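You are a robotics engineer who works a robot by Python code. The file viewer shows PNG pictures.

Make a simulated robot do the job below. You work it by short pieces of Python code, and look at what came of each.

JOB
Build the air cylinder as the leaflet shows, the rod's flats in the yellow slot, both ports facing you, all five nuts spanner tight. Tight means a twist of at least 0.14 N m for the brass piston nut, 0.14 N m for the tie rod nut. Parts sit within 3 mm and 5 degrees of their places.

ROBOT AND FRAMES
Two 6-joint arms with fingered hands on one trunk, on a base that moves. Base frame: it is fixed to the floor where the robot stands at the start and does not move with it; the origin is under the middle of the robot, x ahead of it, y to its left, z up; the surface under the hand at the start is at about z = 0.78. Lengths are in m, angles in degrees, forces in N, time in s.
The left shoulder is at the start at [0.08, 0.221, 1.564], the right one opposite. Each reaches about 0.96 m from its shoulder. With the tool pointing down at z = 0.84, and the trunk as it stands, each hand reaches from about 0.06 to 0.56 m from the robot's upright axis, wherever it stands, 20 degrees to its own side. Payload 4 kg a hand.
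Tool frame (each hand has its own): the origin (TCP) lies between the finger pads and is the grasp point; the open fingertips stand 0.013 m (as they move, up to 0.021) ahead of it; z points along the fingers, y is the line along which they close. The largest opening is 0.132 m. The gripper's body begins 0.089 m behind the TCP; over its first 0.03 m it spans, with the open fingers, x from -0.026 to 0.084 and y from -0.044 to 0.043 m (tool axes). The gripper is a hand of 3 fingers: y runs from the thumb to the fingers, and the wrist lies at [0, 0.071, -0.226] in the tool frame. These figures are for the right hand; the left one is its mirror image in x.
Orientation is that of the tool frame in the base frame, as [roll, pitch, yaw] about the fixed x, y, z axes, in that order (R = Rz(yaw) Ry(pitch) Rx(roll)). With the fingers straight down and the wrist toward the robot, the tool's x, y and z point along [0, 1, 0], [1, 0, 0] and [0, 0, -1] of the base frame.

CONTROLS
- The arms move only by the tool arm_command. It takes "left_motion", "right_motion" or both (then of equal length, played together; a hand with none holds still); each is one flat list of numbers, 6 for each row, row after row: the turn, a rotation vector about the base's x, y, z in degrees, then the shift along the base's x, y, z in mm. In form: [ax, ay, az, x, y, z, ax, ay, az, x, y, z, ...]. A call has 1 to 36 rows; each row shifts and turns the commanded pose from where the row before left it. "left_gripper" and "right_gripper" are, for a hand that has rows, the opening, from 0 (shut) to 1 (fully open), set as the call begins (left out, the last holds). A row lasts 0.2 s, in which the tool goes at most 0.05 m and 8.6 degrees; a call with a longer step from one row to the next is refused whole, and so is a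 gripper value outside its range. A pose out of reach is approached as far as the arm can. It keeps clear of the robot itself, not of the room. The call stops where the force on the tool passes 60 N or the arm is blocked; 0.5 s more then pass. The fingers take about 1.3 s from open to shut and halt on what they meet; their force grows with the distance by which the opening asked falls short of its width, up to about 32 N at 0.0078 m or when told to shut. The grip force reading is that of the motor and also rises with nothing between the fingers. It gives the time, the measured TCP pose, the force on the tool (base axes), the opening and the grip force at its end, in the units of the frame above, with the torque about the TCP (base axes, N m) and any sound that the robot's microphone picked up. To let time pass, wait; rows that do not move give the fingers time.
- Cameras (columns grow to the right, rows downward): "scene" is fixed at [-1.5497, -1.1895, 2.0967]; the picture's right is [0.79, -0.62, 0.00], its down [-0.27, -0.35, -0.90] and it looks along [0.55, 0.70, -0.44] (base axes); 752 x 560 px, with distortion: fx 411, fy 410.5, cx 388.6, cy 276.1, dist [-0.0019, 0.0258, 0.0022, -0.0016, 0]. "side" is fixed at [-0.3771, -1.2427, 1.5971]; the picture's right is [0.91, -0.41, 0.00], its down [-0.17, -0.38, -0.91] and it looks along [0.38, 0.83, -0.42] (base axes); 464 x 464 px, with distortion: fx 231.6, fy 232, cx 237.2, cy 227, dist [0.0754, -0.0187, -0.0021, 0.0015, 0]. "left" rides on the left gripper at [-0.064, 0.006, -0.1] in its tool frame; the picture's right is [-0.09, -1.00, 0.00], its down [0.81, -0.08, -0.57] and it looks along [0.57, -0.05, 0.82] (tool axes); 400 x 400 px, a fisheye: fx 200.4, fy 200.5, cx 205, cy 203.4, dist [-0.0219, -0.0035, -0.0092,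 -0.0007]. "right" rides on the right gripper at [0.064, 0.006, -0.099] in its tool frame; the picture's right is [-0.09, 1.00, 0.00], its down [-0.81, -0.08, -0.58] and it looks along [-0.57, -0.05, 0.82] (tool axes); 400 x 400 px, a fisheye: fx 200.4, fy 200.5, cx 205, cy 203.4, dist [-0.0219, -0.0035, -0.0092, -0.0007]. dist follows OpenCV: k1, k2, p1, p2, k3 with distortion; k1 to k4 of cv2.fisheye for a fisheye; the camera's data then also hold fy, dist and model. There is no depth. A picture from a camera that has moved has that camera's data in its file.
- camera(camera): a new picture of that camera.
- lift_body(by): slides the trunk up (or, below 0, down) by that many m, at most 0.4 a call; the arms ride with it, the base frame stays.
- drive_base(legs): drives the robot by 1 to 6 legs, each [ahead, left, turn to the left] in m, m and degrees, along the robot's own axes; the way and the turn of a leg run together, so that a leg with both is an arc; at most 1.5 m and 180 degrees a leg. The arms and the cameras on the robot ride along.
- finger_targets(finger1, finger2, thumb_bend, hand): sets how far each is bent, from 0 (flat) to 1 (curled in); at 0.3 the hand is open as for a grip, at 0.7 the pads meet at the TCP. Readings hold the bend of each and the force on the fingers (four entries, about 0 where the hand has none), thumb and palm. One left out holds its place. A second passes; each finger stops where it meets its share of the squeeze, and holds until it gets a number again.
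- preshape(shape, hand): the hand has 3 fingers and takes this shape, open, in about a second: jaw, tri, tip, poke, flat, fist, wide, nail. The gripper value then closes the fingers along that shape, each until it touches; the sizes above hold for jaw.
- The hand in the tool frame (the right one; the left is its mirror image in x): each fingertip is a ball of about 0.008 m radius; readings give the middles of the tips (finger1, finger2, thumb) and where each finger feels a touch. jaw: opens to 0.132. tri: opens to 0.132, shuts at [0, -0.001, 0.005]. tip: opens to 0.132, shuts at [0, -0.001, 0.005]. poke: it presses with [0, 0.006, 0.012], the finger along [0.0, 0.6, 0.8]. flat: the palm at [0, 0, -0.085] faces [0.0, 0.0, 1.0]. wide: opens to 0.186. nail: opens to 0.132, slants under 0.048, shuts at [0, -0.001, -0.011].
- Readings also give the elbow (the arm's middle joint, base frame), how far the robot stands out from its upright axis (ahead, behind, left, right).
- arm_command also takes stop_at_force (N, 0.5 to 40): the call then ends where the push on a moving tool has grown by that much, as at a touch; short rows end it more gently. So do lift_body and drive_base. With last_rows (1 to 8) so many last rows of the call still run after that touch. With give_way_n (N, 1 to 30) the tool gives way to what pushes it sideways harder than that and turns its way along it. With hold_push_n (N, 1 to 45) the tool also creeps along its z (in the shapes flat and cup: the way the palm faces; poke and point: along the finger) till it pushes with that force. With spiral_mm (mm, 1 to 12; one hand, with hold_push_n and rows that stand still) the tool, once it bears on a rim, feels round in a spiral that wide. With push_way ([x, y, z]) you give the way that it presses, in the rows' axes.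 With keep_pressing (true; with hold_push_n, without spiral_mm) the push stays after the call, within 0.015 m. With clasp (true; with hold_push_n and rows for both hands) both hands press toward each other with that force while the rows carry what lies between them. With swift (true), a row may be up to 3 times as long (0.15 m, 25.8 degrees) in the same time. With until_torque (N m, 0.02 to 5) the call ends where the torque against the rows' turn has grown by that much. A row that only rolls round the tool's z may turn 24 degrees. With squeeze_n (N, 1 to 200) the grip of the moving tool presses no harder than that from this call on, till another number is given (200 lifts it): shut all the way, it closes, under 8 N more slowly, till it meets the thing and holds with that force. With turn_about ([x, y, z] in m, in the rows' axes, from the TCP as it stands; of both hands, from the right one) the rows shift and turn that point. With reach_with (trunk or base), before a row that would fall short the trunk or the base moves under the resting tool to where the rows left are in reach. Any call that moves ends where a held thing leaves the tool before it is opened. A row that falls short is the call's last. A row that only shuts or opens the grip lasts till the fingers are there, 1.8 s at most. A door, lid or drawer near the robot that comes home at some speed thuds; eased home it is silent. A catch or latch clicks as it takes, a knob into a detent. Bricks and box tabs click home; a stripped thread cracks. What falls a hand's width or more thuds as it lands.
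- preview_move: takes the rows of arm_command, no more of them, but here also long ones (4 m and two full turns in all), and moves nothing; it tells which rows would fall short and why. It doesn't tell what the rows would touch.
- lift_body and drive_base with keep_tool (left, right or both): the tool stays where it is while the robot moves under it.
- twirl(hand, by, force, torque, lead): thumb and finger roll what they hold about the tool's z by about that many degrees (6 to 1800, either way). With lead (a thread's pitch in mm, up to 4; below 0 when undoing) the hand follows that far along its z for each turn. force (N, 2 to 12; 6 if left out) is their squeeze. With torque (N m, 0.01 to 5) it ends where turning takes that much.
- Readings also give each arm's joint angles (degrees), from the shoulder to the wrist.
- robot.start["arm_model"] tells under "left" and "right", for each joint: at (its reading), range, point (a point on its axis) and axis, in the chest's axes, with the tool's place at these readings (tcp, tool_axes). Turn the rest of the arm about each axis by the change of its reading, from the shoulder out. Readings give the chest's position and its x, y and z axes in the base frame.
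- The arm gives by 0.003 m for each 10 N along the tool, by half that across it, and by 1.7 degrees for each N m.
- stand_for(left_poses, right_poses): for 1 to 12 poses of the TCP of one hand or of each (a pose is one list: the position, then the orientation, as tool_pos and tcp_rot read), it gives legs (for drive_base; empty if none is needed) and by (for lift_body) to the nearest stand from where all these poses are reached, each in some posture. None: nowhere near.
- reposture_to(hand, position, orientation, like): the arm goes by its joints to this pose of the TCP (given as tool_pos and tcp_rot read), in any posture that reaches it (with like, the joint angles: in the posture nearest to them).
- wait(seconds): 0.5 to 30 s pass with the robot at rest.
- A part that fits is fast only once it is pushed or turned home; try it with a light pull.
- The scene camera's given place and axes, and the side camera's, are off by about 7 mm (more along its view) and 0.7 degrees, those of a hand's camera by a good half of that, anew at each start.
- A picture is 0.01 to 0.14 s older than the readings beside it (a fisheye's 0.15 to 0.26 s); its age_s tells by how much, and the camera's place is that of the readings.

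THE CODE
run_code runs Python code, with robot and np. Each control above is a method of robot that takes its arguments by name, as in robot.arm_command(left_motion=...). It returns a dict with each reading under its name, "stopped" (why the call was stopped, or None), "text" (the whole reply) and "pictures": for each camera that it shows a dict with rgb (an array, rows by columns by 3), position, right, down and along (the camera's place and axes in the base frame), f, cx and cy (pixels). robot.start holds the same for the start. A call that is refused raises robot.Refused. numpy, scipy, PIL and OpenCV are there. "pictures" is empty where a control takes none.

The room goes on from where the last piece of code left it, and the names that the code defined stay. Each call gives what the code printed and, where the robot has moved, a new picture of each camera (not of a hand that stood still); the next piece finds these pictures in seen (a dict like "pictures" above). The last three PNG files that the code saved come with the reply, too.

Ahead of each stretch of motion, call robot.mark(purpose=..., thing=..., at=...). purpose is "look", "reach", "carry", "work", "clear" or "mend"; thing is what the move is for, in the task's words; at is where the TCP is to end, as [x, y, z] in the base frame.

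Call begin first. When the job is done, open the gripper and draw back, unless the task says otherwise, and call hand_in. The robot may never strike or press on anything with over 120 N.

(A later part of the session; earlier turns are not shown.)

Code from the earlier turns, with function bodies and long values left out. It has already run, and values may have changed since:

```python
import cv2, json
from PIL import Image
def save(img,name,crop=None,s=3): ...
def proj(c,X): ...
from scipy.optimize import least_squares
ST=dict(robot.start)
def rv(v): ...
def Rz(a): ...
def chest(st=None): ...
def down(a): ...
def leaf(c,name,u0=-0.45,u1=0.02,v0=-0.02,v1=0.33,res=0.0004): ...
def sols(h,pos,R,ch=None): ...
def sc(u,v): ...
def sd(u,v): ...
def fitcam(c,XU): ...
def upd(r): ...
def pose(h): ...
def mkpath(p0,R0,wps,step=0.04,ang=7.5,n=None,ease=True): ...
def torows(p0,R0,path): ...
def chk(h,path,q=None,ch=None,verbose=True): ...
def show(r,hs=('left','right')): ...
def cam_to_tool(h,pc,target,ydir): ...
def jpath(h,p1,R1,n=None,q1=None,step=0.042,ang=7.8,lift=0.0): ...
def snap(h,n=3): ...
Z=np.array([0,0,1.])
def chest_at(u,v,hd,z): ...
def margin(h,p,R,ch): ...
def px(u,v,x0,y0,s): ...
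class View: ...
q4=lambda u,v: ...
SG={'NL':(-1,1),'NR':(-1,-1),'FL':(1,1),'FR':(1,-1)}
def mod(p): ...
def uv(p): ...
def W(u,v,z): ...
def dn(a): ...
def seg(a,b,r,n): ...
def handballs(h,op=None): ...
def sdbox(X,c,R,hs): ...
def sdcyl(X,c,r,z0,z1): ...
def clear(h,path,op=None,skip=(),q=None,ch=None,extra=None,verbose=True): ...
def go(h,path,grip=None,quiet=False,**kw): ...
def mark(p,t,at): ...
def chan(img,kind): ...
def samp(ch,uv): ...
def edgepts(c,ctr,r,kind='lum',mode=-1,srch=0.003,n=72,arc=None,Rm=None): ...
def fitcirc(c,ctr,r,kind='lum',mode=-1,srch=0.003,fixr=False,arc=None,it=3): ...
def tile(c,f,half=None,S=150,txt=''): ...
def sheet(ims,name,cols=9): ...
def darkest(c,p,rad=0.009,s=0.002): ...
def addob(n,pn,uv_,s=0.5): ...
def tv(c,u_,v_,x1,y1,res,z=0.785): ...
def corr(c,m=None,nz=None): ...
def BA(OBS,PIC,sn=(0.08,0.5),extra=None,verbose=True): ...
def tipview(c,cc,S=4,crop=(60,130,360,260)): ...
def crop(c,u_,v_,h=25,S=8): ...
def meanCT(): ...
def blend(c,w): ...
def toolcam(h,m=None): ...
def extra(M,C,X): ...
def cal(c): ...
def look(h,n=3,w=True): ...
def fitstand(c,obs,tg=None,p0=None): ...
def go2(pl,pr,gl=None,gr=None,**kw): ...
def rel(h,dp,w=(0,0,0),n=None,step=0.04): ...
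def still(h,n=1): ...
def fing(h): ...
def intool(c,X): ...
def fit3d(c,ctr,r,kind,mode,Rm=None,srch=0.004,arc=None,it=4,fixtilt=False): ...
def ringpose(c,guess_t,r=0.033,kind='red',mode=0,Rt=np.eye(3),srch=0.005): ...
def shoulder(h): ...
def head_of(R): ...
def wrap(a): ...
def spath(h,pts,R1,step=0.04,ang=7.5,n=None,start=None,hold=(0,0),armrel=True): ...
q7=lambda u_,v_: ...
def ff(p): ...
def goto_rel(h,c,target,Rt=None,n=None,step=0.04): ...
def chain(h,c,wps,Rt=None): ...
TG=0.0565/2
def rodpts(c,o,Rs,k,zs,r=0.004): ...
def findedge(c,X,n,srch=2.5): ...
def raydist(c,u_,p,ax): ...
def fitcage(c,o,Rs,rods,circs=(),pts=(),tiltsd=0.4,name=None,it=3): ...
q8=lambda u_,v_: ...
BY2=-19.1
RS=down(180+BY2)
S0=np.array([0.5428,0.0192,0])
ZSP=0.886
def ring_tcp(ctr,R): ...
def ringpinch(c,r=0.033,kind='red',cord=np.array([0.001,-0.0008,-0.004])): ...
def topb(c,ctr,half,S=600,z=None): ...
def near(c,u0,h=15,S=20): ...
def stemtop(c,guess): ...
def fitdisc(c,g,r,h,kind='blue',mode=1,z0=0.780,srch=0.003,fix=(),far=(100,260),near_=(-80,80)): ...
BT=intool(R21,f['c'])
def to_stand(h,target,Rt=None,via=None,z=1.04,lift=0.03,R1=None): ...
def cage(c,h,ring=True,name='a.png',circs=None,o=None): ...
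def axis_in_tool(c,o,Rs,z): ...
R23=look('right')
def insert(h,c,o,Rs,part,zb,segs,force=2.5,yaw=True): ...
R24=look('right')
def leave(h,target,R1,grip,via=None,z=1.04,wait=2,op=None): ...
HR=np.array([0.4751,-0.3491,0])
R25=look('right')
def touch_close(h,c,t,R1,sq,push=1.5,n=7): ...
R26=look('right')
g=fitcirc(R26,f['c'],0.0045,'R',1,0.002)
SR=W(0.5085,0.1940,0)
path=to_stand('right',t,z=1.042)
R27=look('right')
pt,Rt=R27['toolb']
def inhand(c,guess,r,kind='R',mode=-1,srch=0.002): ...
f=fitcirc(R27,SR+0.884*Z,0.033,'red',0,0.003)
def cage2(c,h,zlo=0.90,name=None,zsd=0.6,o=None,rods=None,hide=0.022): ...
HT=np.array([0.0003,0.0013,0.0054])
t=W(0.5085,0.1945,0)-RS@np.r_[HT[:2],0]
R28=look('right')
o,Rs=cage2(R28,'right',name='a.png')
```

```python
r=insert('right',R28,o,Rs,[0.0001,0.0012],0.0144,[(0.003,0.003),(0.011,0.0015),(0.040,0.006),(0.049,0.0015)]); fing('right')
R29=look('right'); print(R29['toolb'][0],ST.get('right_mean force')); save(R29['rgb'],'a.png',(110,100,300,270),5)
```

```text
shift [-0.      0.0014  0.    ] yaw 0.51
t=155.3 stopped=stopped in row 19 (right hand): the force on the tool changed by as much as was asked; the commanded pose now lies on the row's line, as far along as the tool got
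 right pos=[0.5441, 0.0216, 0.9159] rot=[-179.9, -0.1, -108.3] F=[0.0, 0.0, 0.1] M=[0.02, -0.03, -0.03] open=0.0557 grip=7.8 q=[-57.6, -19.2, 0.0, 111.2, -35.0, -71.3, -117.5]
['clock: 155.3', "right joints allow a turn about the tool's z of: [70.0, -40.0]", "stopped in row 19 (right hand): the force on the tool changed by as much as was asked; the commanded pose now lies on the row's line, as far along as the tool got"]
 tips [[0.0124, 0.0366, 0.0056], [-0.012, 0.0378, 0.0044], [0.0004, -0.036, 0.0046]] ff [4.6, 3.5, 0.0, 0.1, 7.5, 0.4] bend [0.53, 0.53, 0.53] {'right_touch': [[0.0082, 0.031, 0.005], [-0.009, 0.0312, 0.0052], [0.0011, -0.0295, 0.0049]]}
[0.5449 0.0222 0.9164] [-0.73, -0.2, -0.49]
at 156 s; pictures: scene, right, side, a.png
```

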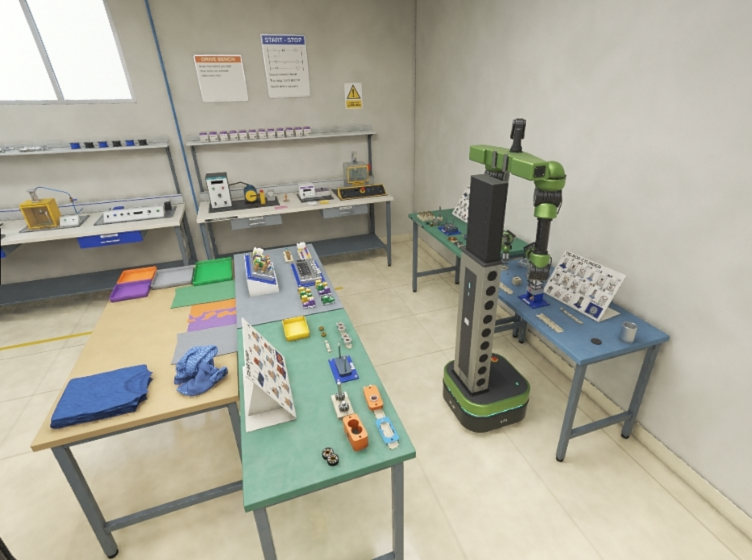

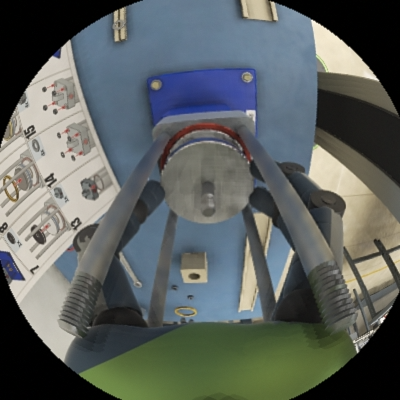

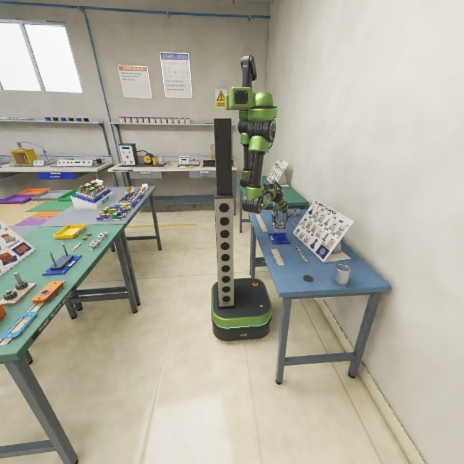

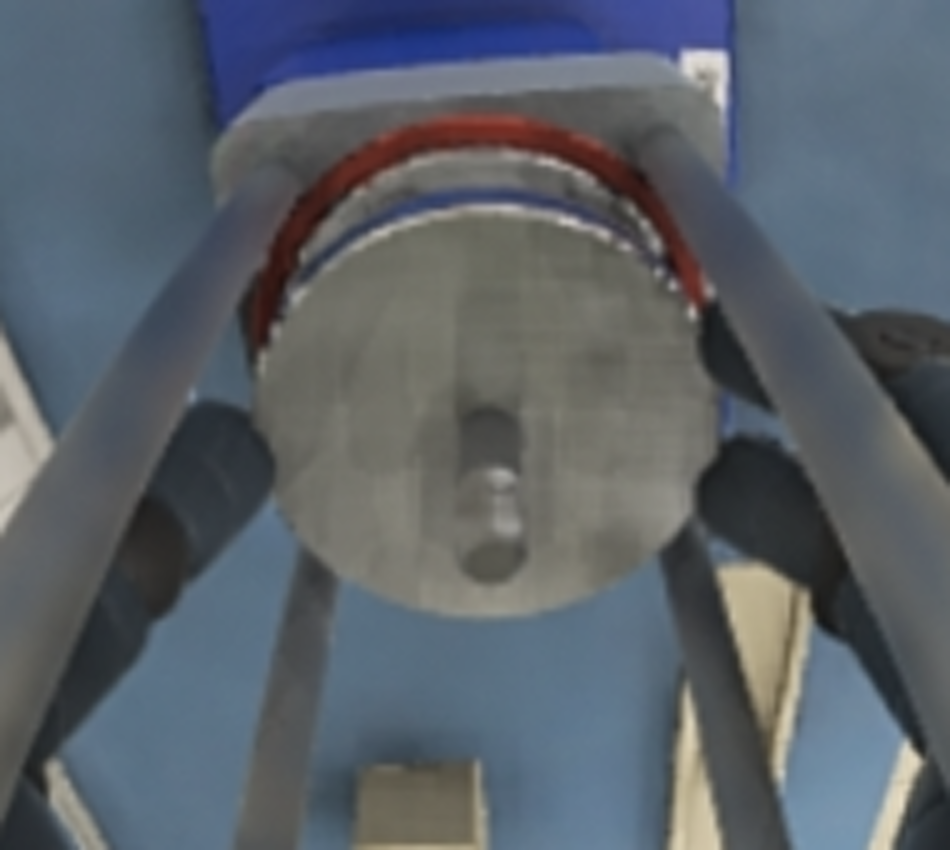

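```python
MG=np.array([0.4263,-0.4449,0])
path=leave('right',MG+0.82*Z,dn(100),None,op=0.07)
mark('clear','piston half',pose('right')[0]+0.125*Z)
r=go('right',path[:8],grip=0.53,squeeze_n=200)
mark('reach','magnet',MG+0.794*Z)
r=go('right',path[8:],grip=0.5) 
R30=look('right'); g=fitdisc(R30,MG,0.026,0.006,'blue',1); print(g); f=fitcirc(R30,np.r_[g[0],0.786],0.0043,'R',1,0.002); print(f['c'],f['r']*2,R30['toolb'][0]); fing('right')
```

```text
right 15 rows; ikerr 0.0 jump 8 margin 10 [  39   -9    0   86  -33  -50 -123] {'table': (0.022, 14), 'cage': (0.01, 0)}
t=158.8 stopped=None
 right pos=[0.544, 0.0213, 1.0403] rot=[-179.8, -0.1, -108.3] F=[0.2, -0.9, 0.3] M=[-0.02, -0.04, -0.02] open=0.069 grip=0.0 q=[-57.7, -16.9, 0.0, 130.5, -33.0, -89.2, -129.6]
NOT MOVED: right hand would fall short: row 11, 12, 13, 14, 15 (row 11: the arm would meet the robot's body; short by 0.03 m and 4.0 degrees; another posture of the arm reaches the last pose; with reach_with the robot looks for a place from which the rows are in reach)
right fingertips at the last pose, as now bent (base frame): [[0.422, -0.401, 0.815], [0.446, -0.405, 0.815], [0.42, -0.489, 0.816]]
Traceback (most recent call last):
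  File "code73", line 8, in <module>
    R30=look('right'); g=fitdisc(R30,MG,0.026,0.006,'blue',1); print(g); f=fitcirc(R30,np.r_[g[0],0.786],0.0043,'R',1,0.002); print(f['c'],f['r']*2,R30['toolb'][0]); fing('right')
                         ~~~~~~~^^^^^^^^^^^^^^^^^^^^^^^^^^^^^
  File "code63", line 7, in fitdisc
    X,w=edgepts(c,np.r_[g,z],r,kind,mode,srch*(1 if k<2 else .5),n=120,arc=[(hd+a,hd+b)]); X=X[w>0.35*np.percentile(w,70)]; Ds.append(X-c['position'])
                                                                                                      ~~~~~~~~~~~~~^^^^^^
IndexError: index -1 is out of bounds for axis 0 with size 0
at 159 s; pictures: scene, right, side
```

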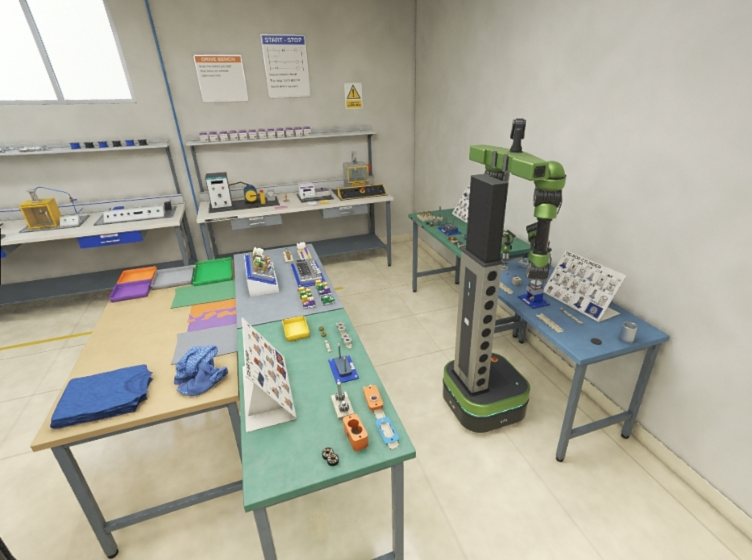

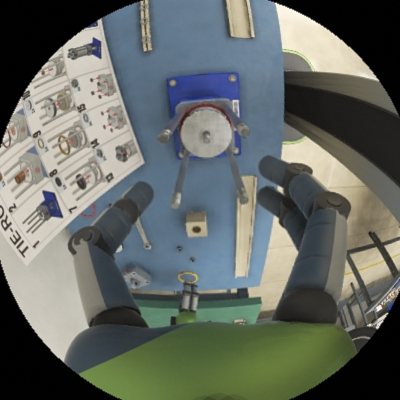

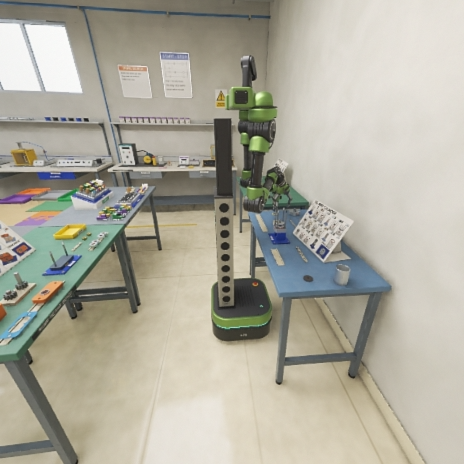

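```python
path=spath('right',[W(0.53,0.10,1.042),W(0.585,-0.06,0.97),W(0.585,-0.20,0.88),MG+0.82*Z],dn(100)); clear('right',path,op=0.07)
r=go('right',path,grip=0.5) 
if r:
    R30=look('right'); g=fitdisc(R30,MG,0.026,0.006,'blue',1); print(g); f=fitcirc(R30,np.r_[g[0],0.786],0.0043,'R',1,0.002); print(f['c'],f['r']*2,R30['toolb'][0]); fing('right')
```

```text
right 15 rows; ikerr 0.0 jump 8 margin 12 [  39   -9    0   86  -33  -50 -124] {'table': (0.022, 14), 'cage': (0.009, 0)}
t=162.9 stopped=None
 right pos=[0.4272, -0.4458, 0.82] rot=[179.7, -0.1, 171.2] F=[0.6, 0.7, -0.2] M=[-0.03, 0.01, -0.01] open=0.0656 grip=0.0 q=[39.6, -9.0, 0.0, 86.4, -32.9, -50.0, -124.2]
(array([ 0.4252, -0.4457]), np.float64(0.026710314326320553), np.float64(0.003478349914552853), 0.10725512542767923)
[ 0.424  -0.4455  0.786 ] 0.008976769207320864 [ 0.4275 -0.4448  0.8203]
 tips [[0.0118, 0.0409, 0.0045], [-0.0115, 0.0412, 0.0048], [-0.0003, -0.0414, 0.0043]] ff [0.1, 0.0, 0.0, 0.0, 0.1, 0.0] bend [0.5, 0.5, 0.5] {'right_touch': [[0.0088, 0.0314, 0.0049], [-0.009, 0.0313, 0.0051], [0.0014, -0.029, 0.0041]]}
at 163 s; pictures: scene, right, side
```

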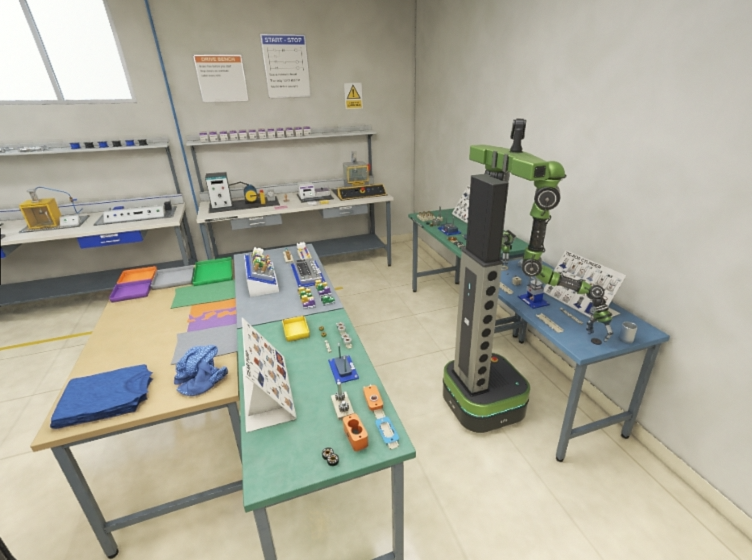

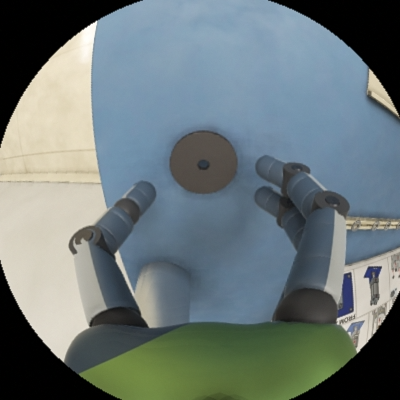

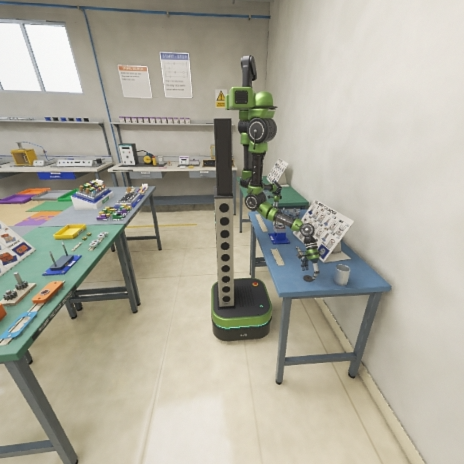

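```python
t=np.array([0.4247,-0.4456,0.7955])-dn(100)@[0,0.0008,0]
r=go('right',chain('right',R30,[(t+0.006*Z,0.012),(t,0.003)],dn(100)),grip=0.45,quiet=True)
r=go('right',still('right',6),hold_push_n=8); fing('right')
r=go('right',still('right',7),grip=0,squeeze_n=7); fing('right')
R31=look('right'); fing('right'); show({},('right',)); save(R31['rgb'],'a.png',(110,110,300,260),5)
```

```text
t=166.1 stopped=None
 right pos=[0.4248, -0.4472, 0.7951] rot=[179.7, 0.0, 171.3] F=[-1.9, 0.4, 6.8] M=[0.11, -0.02, 0.03] open=0.0595 grip=0.1 q=[40.4, -7.3, 0.0, 80.1, -34.7, -45.7, -121.7]
 tips [[0.0115, 0.0383, 0.005], [-0.0131, 0.0374, 0.0054], [0.0, -0.0393, 0.0034]] ff [0.6, 4.6, 0.0, 0.1, 2.7, 0.0] bend [0.52, 0.52, 0.52] {'right_touch': [[0.0116, 0.0384, 0.0138], [-0.0111, 0.0389, 0.0147], [0.0, -0.042, 0.0135]]}
t=167.7 stopped=None
 right pos=[0.4242, -0.4486, 0.7939] rot=[179.7, -0.1, 171.2] F=[0.7, 0.2, 6.6] M=[0.14, -0.01, -0.01] open=0.0469 grip=5.0 q=[40.2, -7.3, 0.0, 80.0, -34.9, -45.8, -121.4]
 tips [[0.0125, 0.0312, 0.0043], [-0.0124, 0.0307, 0.005], [-0.0002, -0.0314, 0.003]] ff [5.1, 3.2, 0.1, 0.0, 4.4, 0.1] bend [0.56, 0.56, 0.56] {'right_touch': [[0.011, 0.0286, 0.0119], [-0.0104, 0.0277, 0.0114], [0.0007, -0.0255, 0.0084]]}
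 tips [[0.0125, 0.0312, 0.0043], [-0.0124, 0.0307, 0.005], [-0.0002, -0.0314, 0.003]] ff [5.1, 3.2, 0.1, 0.0, 4.5, 0.1] bend [0.56, 0.56, 0.56] {'right_touch': [[0.0107, 0.0294, 0.0122], [-0.0097, 0.0278, 0.0106], [-0.0003, -0.0254, 0.0077]]}
t=-1.0 stopped=None
 right pos=[0.4242, -0.4486, 0.7939] rot=[179.7, -0.1, 171.2] F=[0.4, -0.1, 7.3] M=[0.14, 0.0, -0.01] open=0.0469 grip=4.9 q=[40.2, -7.3, 0.0, 80.0, -34.9, -45.8, -121.4]
at 168 s; pictures: scene, right, side, a.png
```

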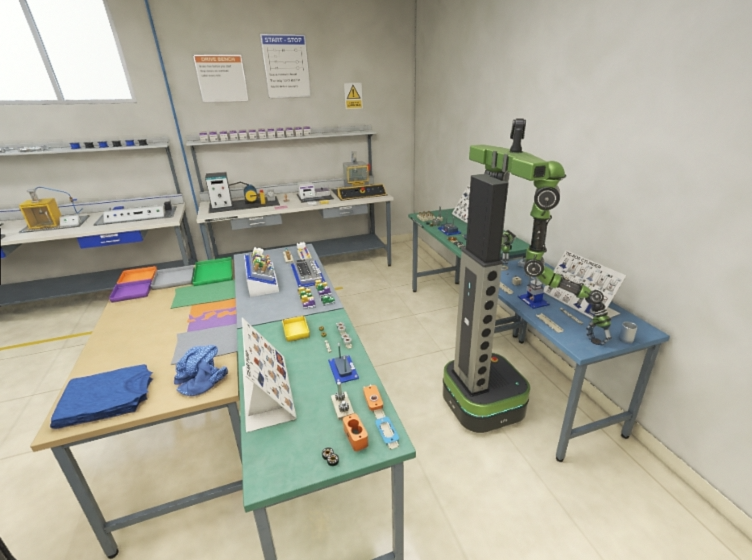

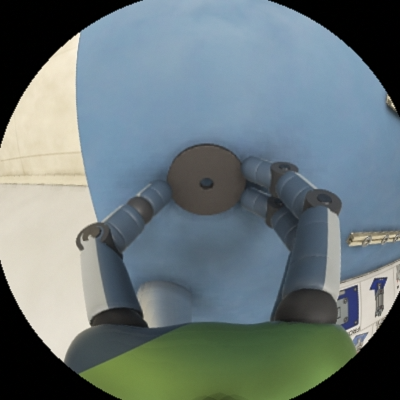

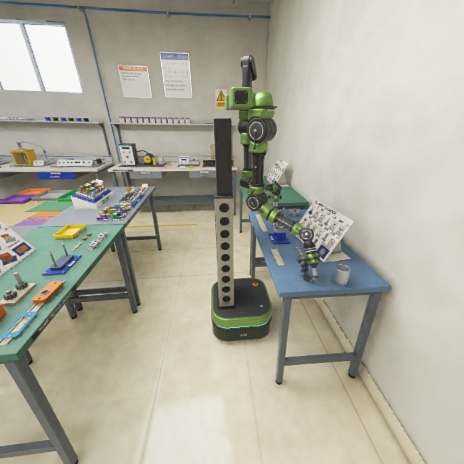

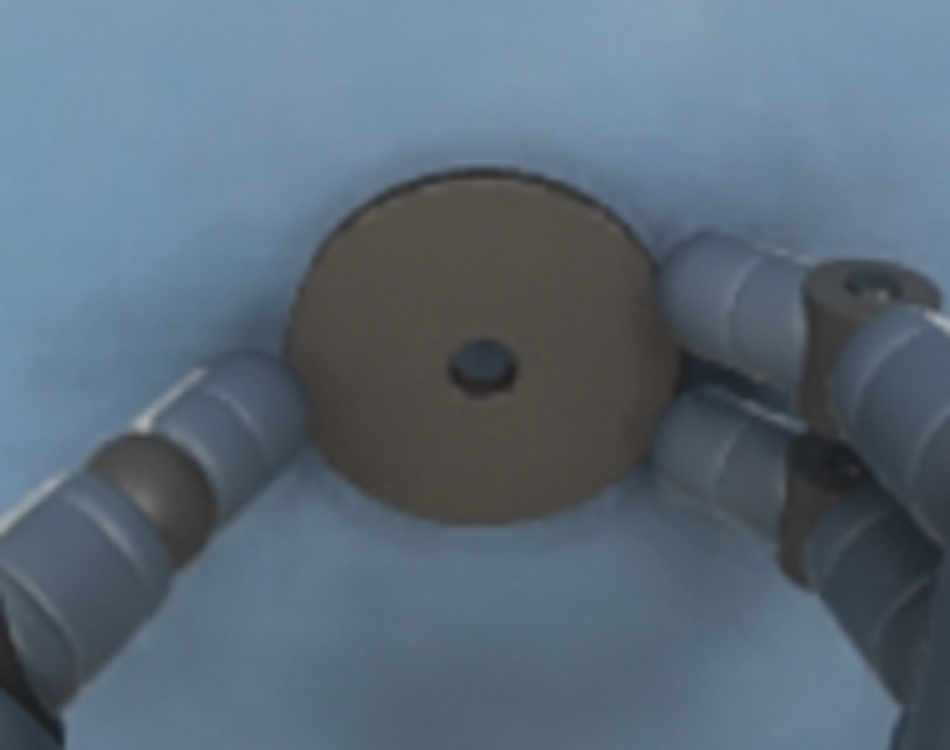

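```python
pt,Rt=R31['toolb']; f=fitcirc(R31,np.r_[MG[:2],0.785],0.0043,'R',2,0.004); f=fitcirc(R31,np.r_[f['c'][:2],0.785],0.026,'blue',1,0.002,arc=[(-20,40),(150,210)] and None); print(intool(R31,f['c']),f['r']*2,pt)
MT=intool(R31,f['c'])
mark('carry','magnet',pose('right')[0]+0.02*Z)
r=go('right',rel('right',[0,0,0.02],n=4)); fing('right')
R32=look('right'); fing('right'); save(R32['rgb'],'a.png',(110,110,300,260),5); inhand(R32,MT,0.026,'blue',1)
```

```text
[0.0011 0.0008 0.0092] 0.053856915799352416 [ 0.4244 -0.4481  0.7942]
t=169.4 stopped=stopped in row 4 (right hand): the held thing left the tool; the commanded pose is now the measured one
 right pos=[0.4233, -0.4461, 0.8024] rot=[179.8, -0.2, 171.2] F=[0.8, -0.5, 0.5] M=[-0.02, -0.03, 0.03] open=0.0263 grip=0.1 q=[40.2, -8.2, 0.0, 82.5, -34.2, -47.1, -122.6]
['clock: 169.4', "right joints allow a turn about the tool's z of: [320.0, -20.0]", 'stopped in row 4 (right hand): the held thing left the tool; the commanded pose is now the measured one']
 tips [[0.0114, 0.0226, 0.0046], [-0.0125, 0.0218, 0.0044], [0.0002, -0.0228, 0.0038]] ff [0.0, 0.1, 0.0, 0.1, 0.1, 0.0] bend [0.62, 0.61, 0.62] {'right_touch': [[0.0107, 0.0294, 0.0122], [-0.0097, 0.0278, 0.0106], [-0.0003, -0.0254, 0.0077]]}
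 tips [[0.012, 0.0096, 0.0051], [-0.0123, 0.0102, 0.005], [0.0001, -0.0098, 0.0041]] ff [0.0, 0.0, 0.0, 0.0, 0.0, 0.1] bend [0.69, 0.68, 0.7] {'right_touch': [[0.0107, 0.0294, 0.0122], [-0.0097, 0.0278, 0.0106], [-0.0003, -0.0254, 0.0077]]}
in hand [ 0.0059  0.     -0.0014] tilt [-14.4  19.1] 55 0.13
at 170 s; pictures: scene, right, side, a.png
```

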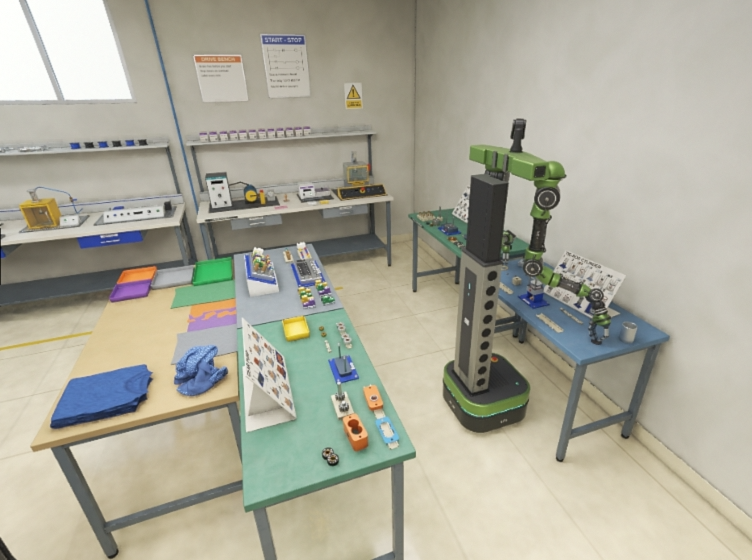

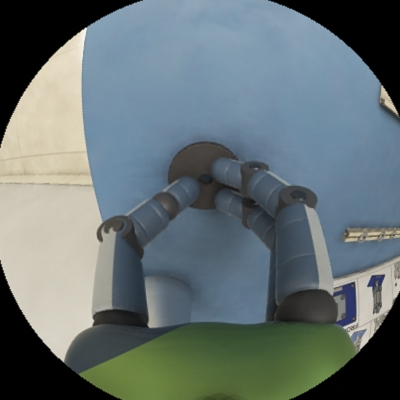

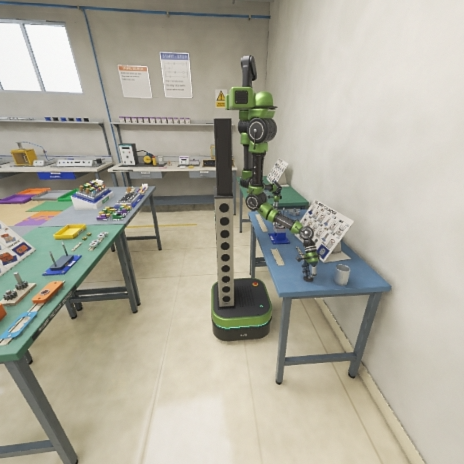

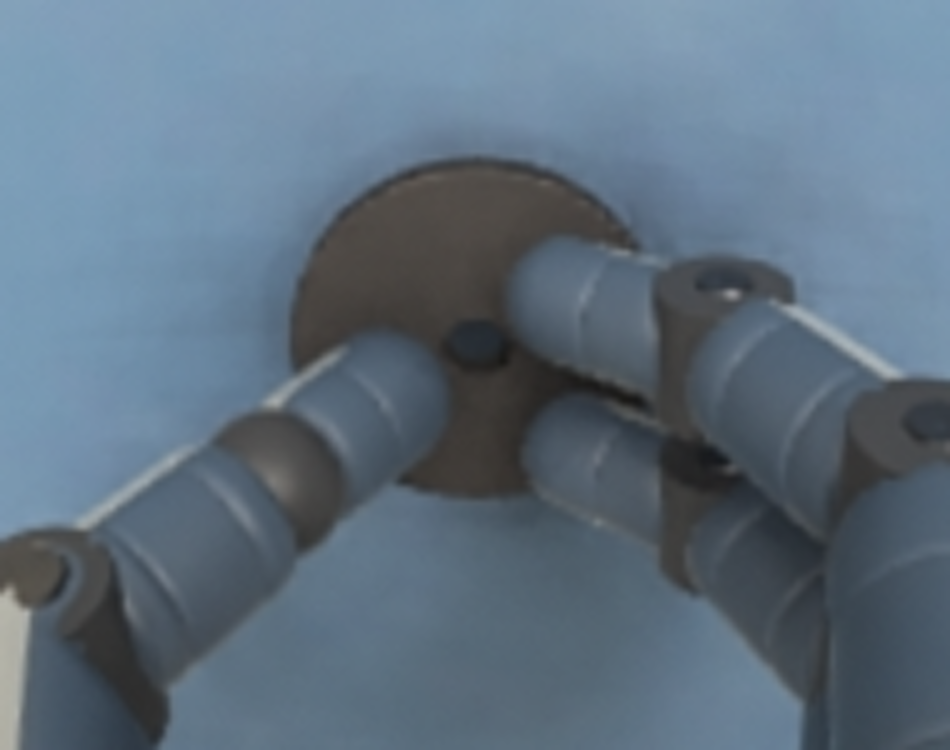

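```python
mark('mend','magnet',pose('right')[0]+0.01*Z)
r=go('right',rel('right',[0,0,0.010],n=1),quiet=True)
r=upd(robot.preshape(shape='nail',hand='right'))
r=go('right',still('right',1),grip=0.43,squeeze_n=200); fing('right')
R33=look('right'); fing('right'); print(ST['right_opening']); Image.fromarray(tipview(R33,R33,crop=(40,100,360,340))).save('a.png')
g=fitdisc(R33,[0.4245,-0.4456],0.026,0.0045,'blue',1); print(g); f=fitcirc(R33,np.r_[g[0],0.7845],0.0043,'R',2,0.002); print(f['c'],f['r']*2,R33['toolb'][0],intool(R33,f['c']))
```

```text
t=174.2 stopped=None
 right pos=[0.4236, -0.4465, 0.8139] rot=[179.8, -0.1, 171.2] F=[-0.3, 0.7, 0.3] M=[0.02, 0.01, 0.01] open=0.0571 grip=0.1 q=[40.3, -8.8, 0.0, 84.9, -33.3, -48.6, -124.0]
 tips [[0.0125, 0.0352, -0.0053], [-0.0117, 0.0345, -0.005], [0.0002, -0.0355, -0.0058]] ff [0.0, 0.0, 0.0, 0.1, 0.0, 0.0] bend [0.55, 0.55, 0.48] {'right_touch': [[0.0107, 0.0294, 0.0122], [-0.0097, 0.0278, 0.0106], [-0.0003, -0.0254, 0.0077]]}
 tips [[0.0119, 0.0369, -0.005], [-0.0123, 0.0355, -0.0052], [0.0004, -0.0372, -0.0056]] ff [0.0, 0.0, 0.0, 0.1, 0.0, 0.0] bend [0.55, 0.55, 0.48] {'right_touch': [[0.0107, 0.0294, 0.0122], [-0.0097, 0.0278, 0.0106], [-0.0003, -0.0254, 0.0077]]}
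0.0567
(array([ 0.4258, -0.446 ]), np.float64(0.026699500357640526), np.float64(0.004172595106321652), 0.11880714725526609)
[ 0.4254 -0.4459  0.7845] 0.008982868435319825 [ 0.4241 -0.4455  0.8136] [-0.0014 -0.0003  0.0291]
at 175 s; pictures: scene, right, side, a.png
```

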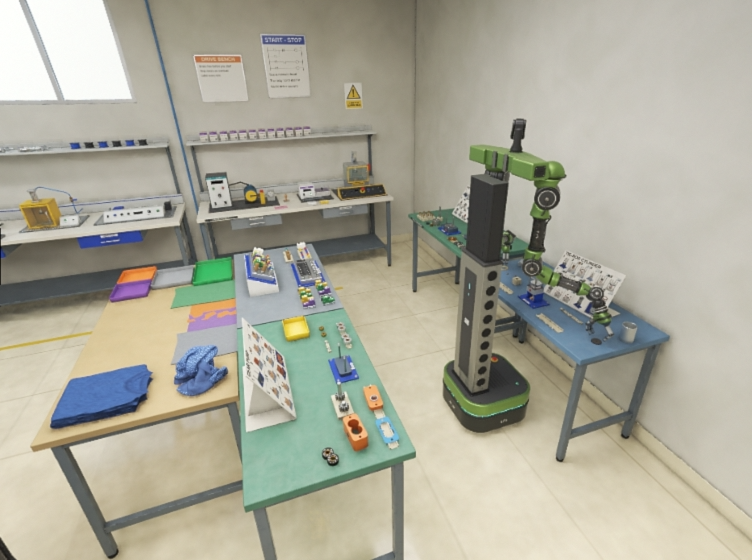

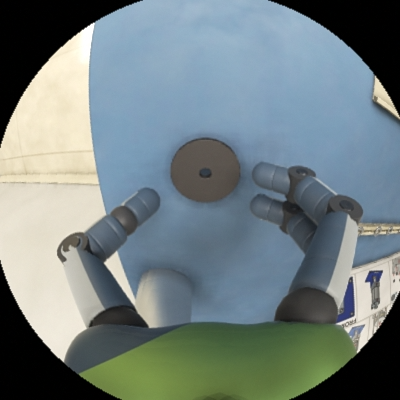

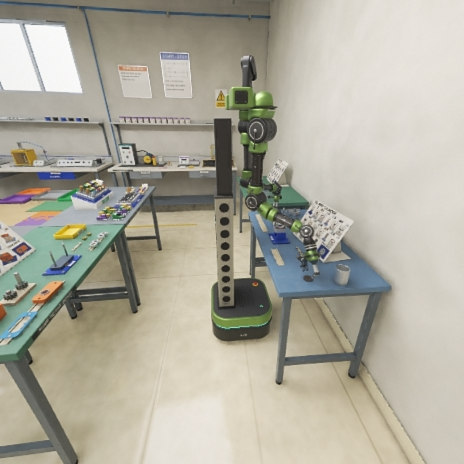

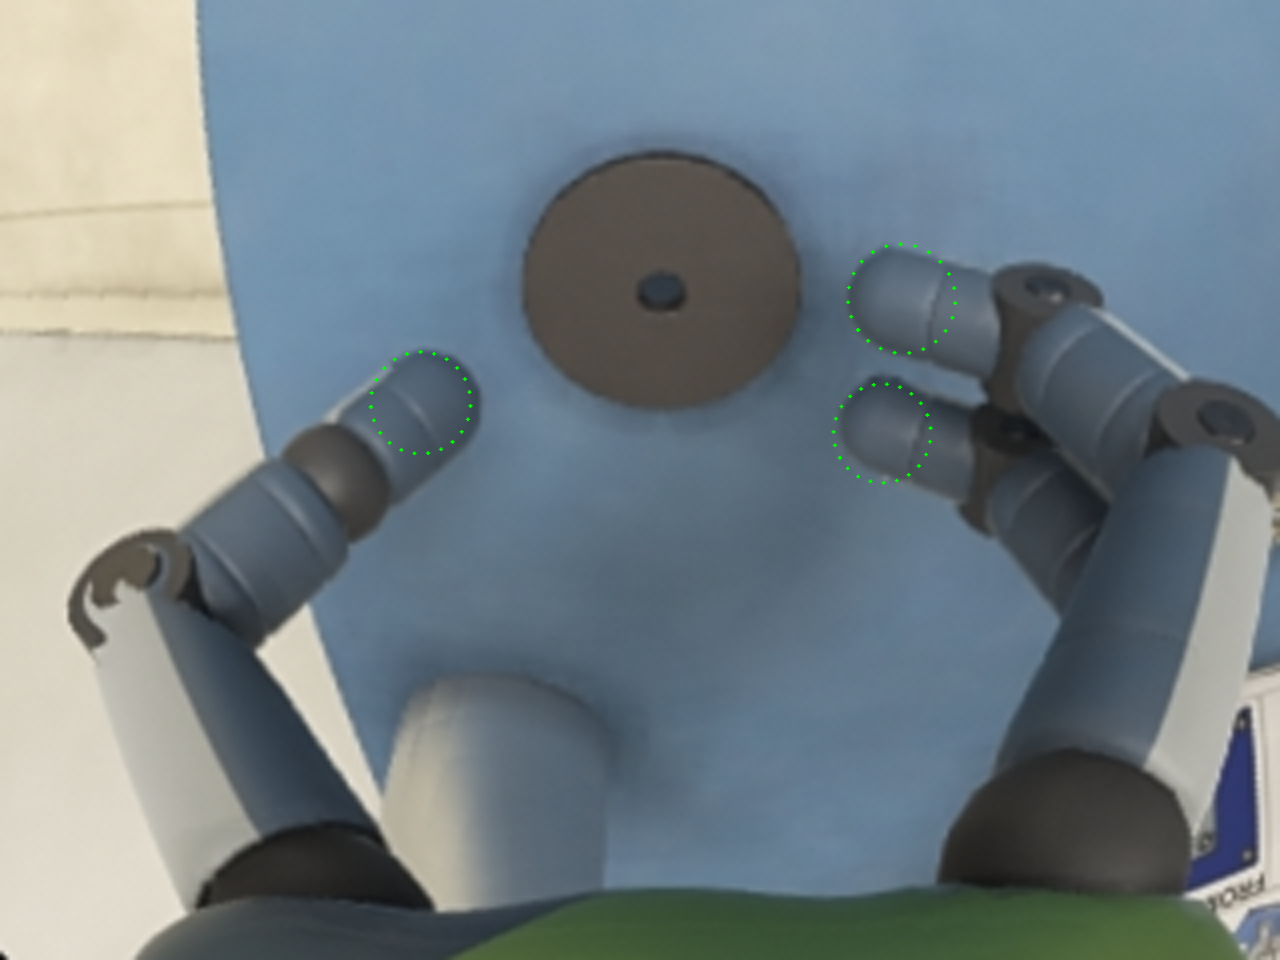

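```python
t=np.array([0.4256,-0.4459,0.787])-dn(100)@[0,0.0005,0]
mark('reach','magnet',t)
r=go('right',chain('right',R33,[(t+0.005*Z,0.012),(t,0.003)],dn(100)),quiet=True)
r=go('right',still('right',5),hold_push_n=4); fing('right')
r=go('right',still('right',7),grip=0,squeeze_n=5,hold_push_n=4); fing('right')
R34=look('right'); fing('right'); show({},('right',)); save(R34['rgb'],'a.png',(110,110,300,260),5)
```

```text
t=177.2 stopped=None
 right pos=[0.4253, -0.4477, 0.785] rot=[179.9, -0.1, 171.2] F=[0.5, -0.6, 4.5] M=[-0.03, 0.0, 0.0] open=0.0568 grip=0.1 q=[40.0, -6.7, 0.0, 77.7, -36.4, -44.4, -119.5]
 tips [[0.012, 0.0361, -0.0051], [-0.0123, 0.0355, -0.0052], [0.0004, -0.0372, -0.0056]] ff [0.3, 0.7, 0.0, 0.0, 2.4, 0.0] bend [0.55, 0.55, 0.48] {'right_touch': [[0.0095, 0.0345, 0.0037], [-0.0121, 0.0338, 0.0037], [-0.0013, -0.0386, 0.004]]}
t=178.8 stopped=None
 right pos=[0.4249, -0.4486, 0.7821] rot=[179.9, -0.1, 171.2] F=[-0.6, 0.1, 3.1] M=[-0.07, -0.02, 0.02] open=0.0392 grip=4.8 q=[40.0, -6.6, 0.0, 77.3, -36.5, -44.2, -119.3]
 tips [[0.012, 0.0279, -0.0107], [-0.0122, 0.0278, -0.0108], [-0.0007, -0.0279, -0.0126]] ff [3.0, 3.1, 0.1, 0.0, 7.4, 0.0] bend [0.62, 0.62, 0.48] {'right_touch': [[0.0069, 0.0246, -0.0033], [-0.0066, 0.0246, -0.0033], [0.0023, -0.0277, -0.0021]]}
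 tips [[0.012, 0.0279, -0.0107], [-0.0122, 0.0278, -0.0108], [-0.0007, -0.0279, -0.0126]] ff [3.1, 3.2, 0.1, 0.0, 7.6, 0.0] bend [0.62, 0.62, 0.48] {'right_touch': [[0.0071, 0.0238, -0.0027], [-0.0076, 0.0236, -0.0026], [0.0018, -0.0276, -0.0028]]}
t=-1.0 stopped=None
 right pos=[0.4249, -0.4486, 0.7821] rot=[179.9, -0.1, 171.2] F=[-0.8, -0.7, 2.6] M=[-0.06, -0.02, 0.0] open=0.0392 grip=4.8 q=[40.0, -6.6, 0.0, 77.3, -36.5, -44.2, -119.3]
at 179 s; pictures: scene, right, side, a.png
```

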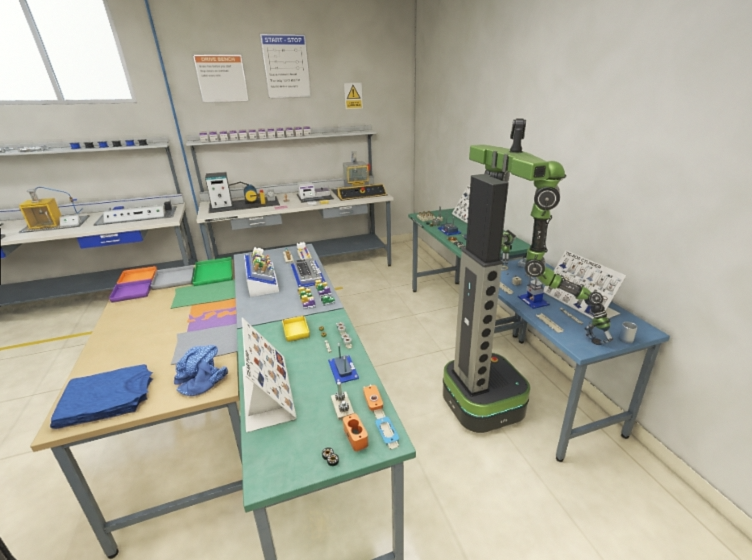

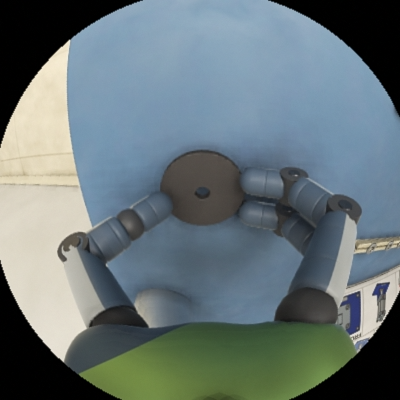

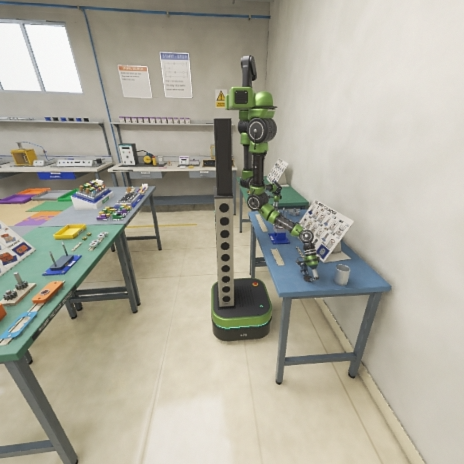

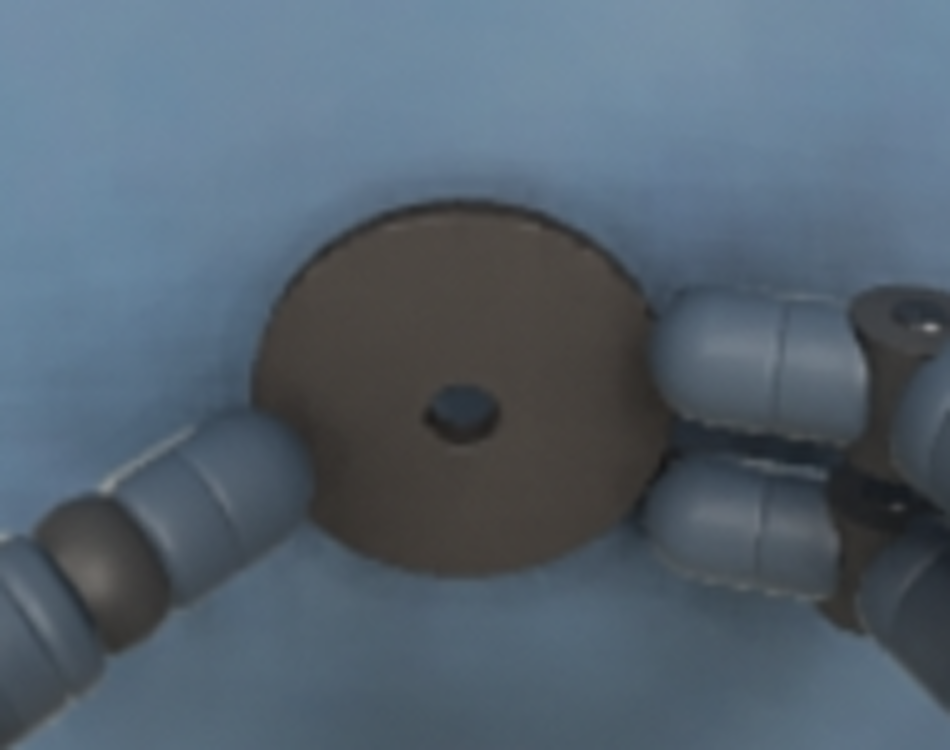

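```python
r=go('right',still('right',2),grip=0.345); fing('right')
r=go('right',still('right',6),hold_push_n=4); fing('right')
r=go('right',still('right',6),grip=0,squeeze_n=6,hold_push_n=4); fing('right')
R35=look('right'); fing('right'); show({},('right',)); save(R35['rgb'],'a.png',(110,110,300,260),5)
```

```text
t=180.3 stopped=None
 right pos=[0.4246, -0.4466, 0.7815] rot=[179.9, -0.1, 171.2] F=[0.7, 0.2, 1.9] M=[-0.05, 0.01, 0.01] open=0.0453 grip=0.1 q=[40.0, -6.6, 0.0, 77.2, -36.6, -44.1, -119.2]
 tips [[0.0119, 0.0312, -0.0105], [-0.0122, 0.0316, -0.0111], [0.0009, -0.0304, -0.0124]] ff [0.0, 0.0, 0.1, 0.0, 1.2, 0.0] bend [0.6, 0.6, 0.48] {'right_touch': [None, None, [-0.0002, -0.0289, -0.0049]]}
t=181.7 stopped=None
 right pos=[0.4254, -0.4481, 0.7798] rot=[179.9, -0.1, 171.2] F=[-0.4, -1.5, 3.0] M=[-0.06, -0.01, 0.0] open=0.0453 grip=0.0 q=[40.0, -6.5, 0.0, 76.6, -36.8, -43.8, -118.8]
 tips [[0.0119, 0.0312, -0.0105], [-0.0122, 0.0316, -0.0111], [0.0009, -0.0304, -0.0124]] ff [0.0, 0.0, 0.0, 0.0, 2.9, 0.0] bend [0.6, 0.6, 0.48] {'right_touch': [None, None, [-0.0007, -0.0268, -0.0059]]}
t=183.5 stopped=None
 right pos=[0.4235, -0.4471, 0.7805] rot=[-179.9, -0.1, 171.2] F=[-0.2, 0.6, 5.2] M=[-0.13, 0.02, -0.01] open=0.0406 grip=5.6 q=[39.9, -6.4, 0.0, 76.7, -37.0, -43.8, -118.7]
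 tips [[0.0121, 0.0289, -0.0096], [-0.012, 0.0279, -0.011], [0.0005, -0.0279, -0.0125]] ff [2.6, 2.6, 0.0, 0.0, 7.3, 0.0] bend [0.62, 0.62, 0.48] {'right_touch': [[0.0084, 0.0237, -0.0043], [-0.0072, 0.024, -0.0031], [0.001, -0.0276, -0.0036]]}
 tips [[0.0122, 0.0277, -0.0098], [-0.012, 0.0279, -0.011], [0.0005, -0.0279, -0.0125]] ff [2.5, 2.6, 0.1, 0.1, 7.5, 0.0] bend [0.62, 0.62, 0.48] {'right_touch': [[0.0079, 0.0249, -0.0035], [-0.0068, 0.0245, -0.0026], [0.0012, -0.0278, -0.0034]]}
t=-1.0 stopped=None
 right pos=[0.4235, -0.4472, 0.7805] rot=[-179.9, -0.1, 171.2] F=[0.2, 0.9, 4.6] M=[-0.13, 0.03, 0.01] open=0.0406 grip=6.2 q=[39.9, -6.4, 0.0, 76.7, -37.0, -43.8, -118.7]
at 184 s; pictures: scene, side, a.png
```

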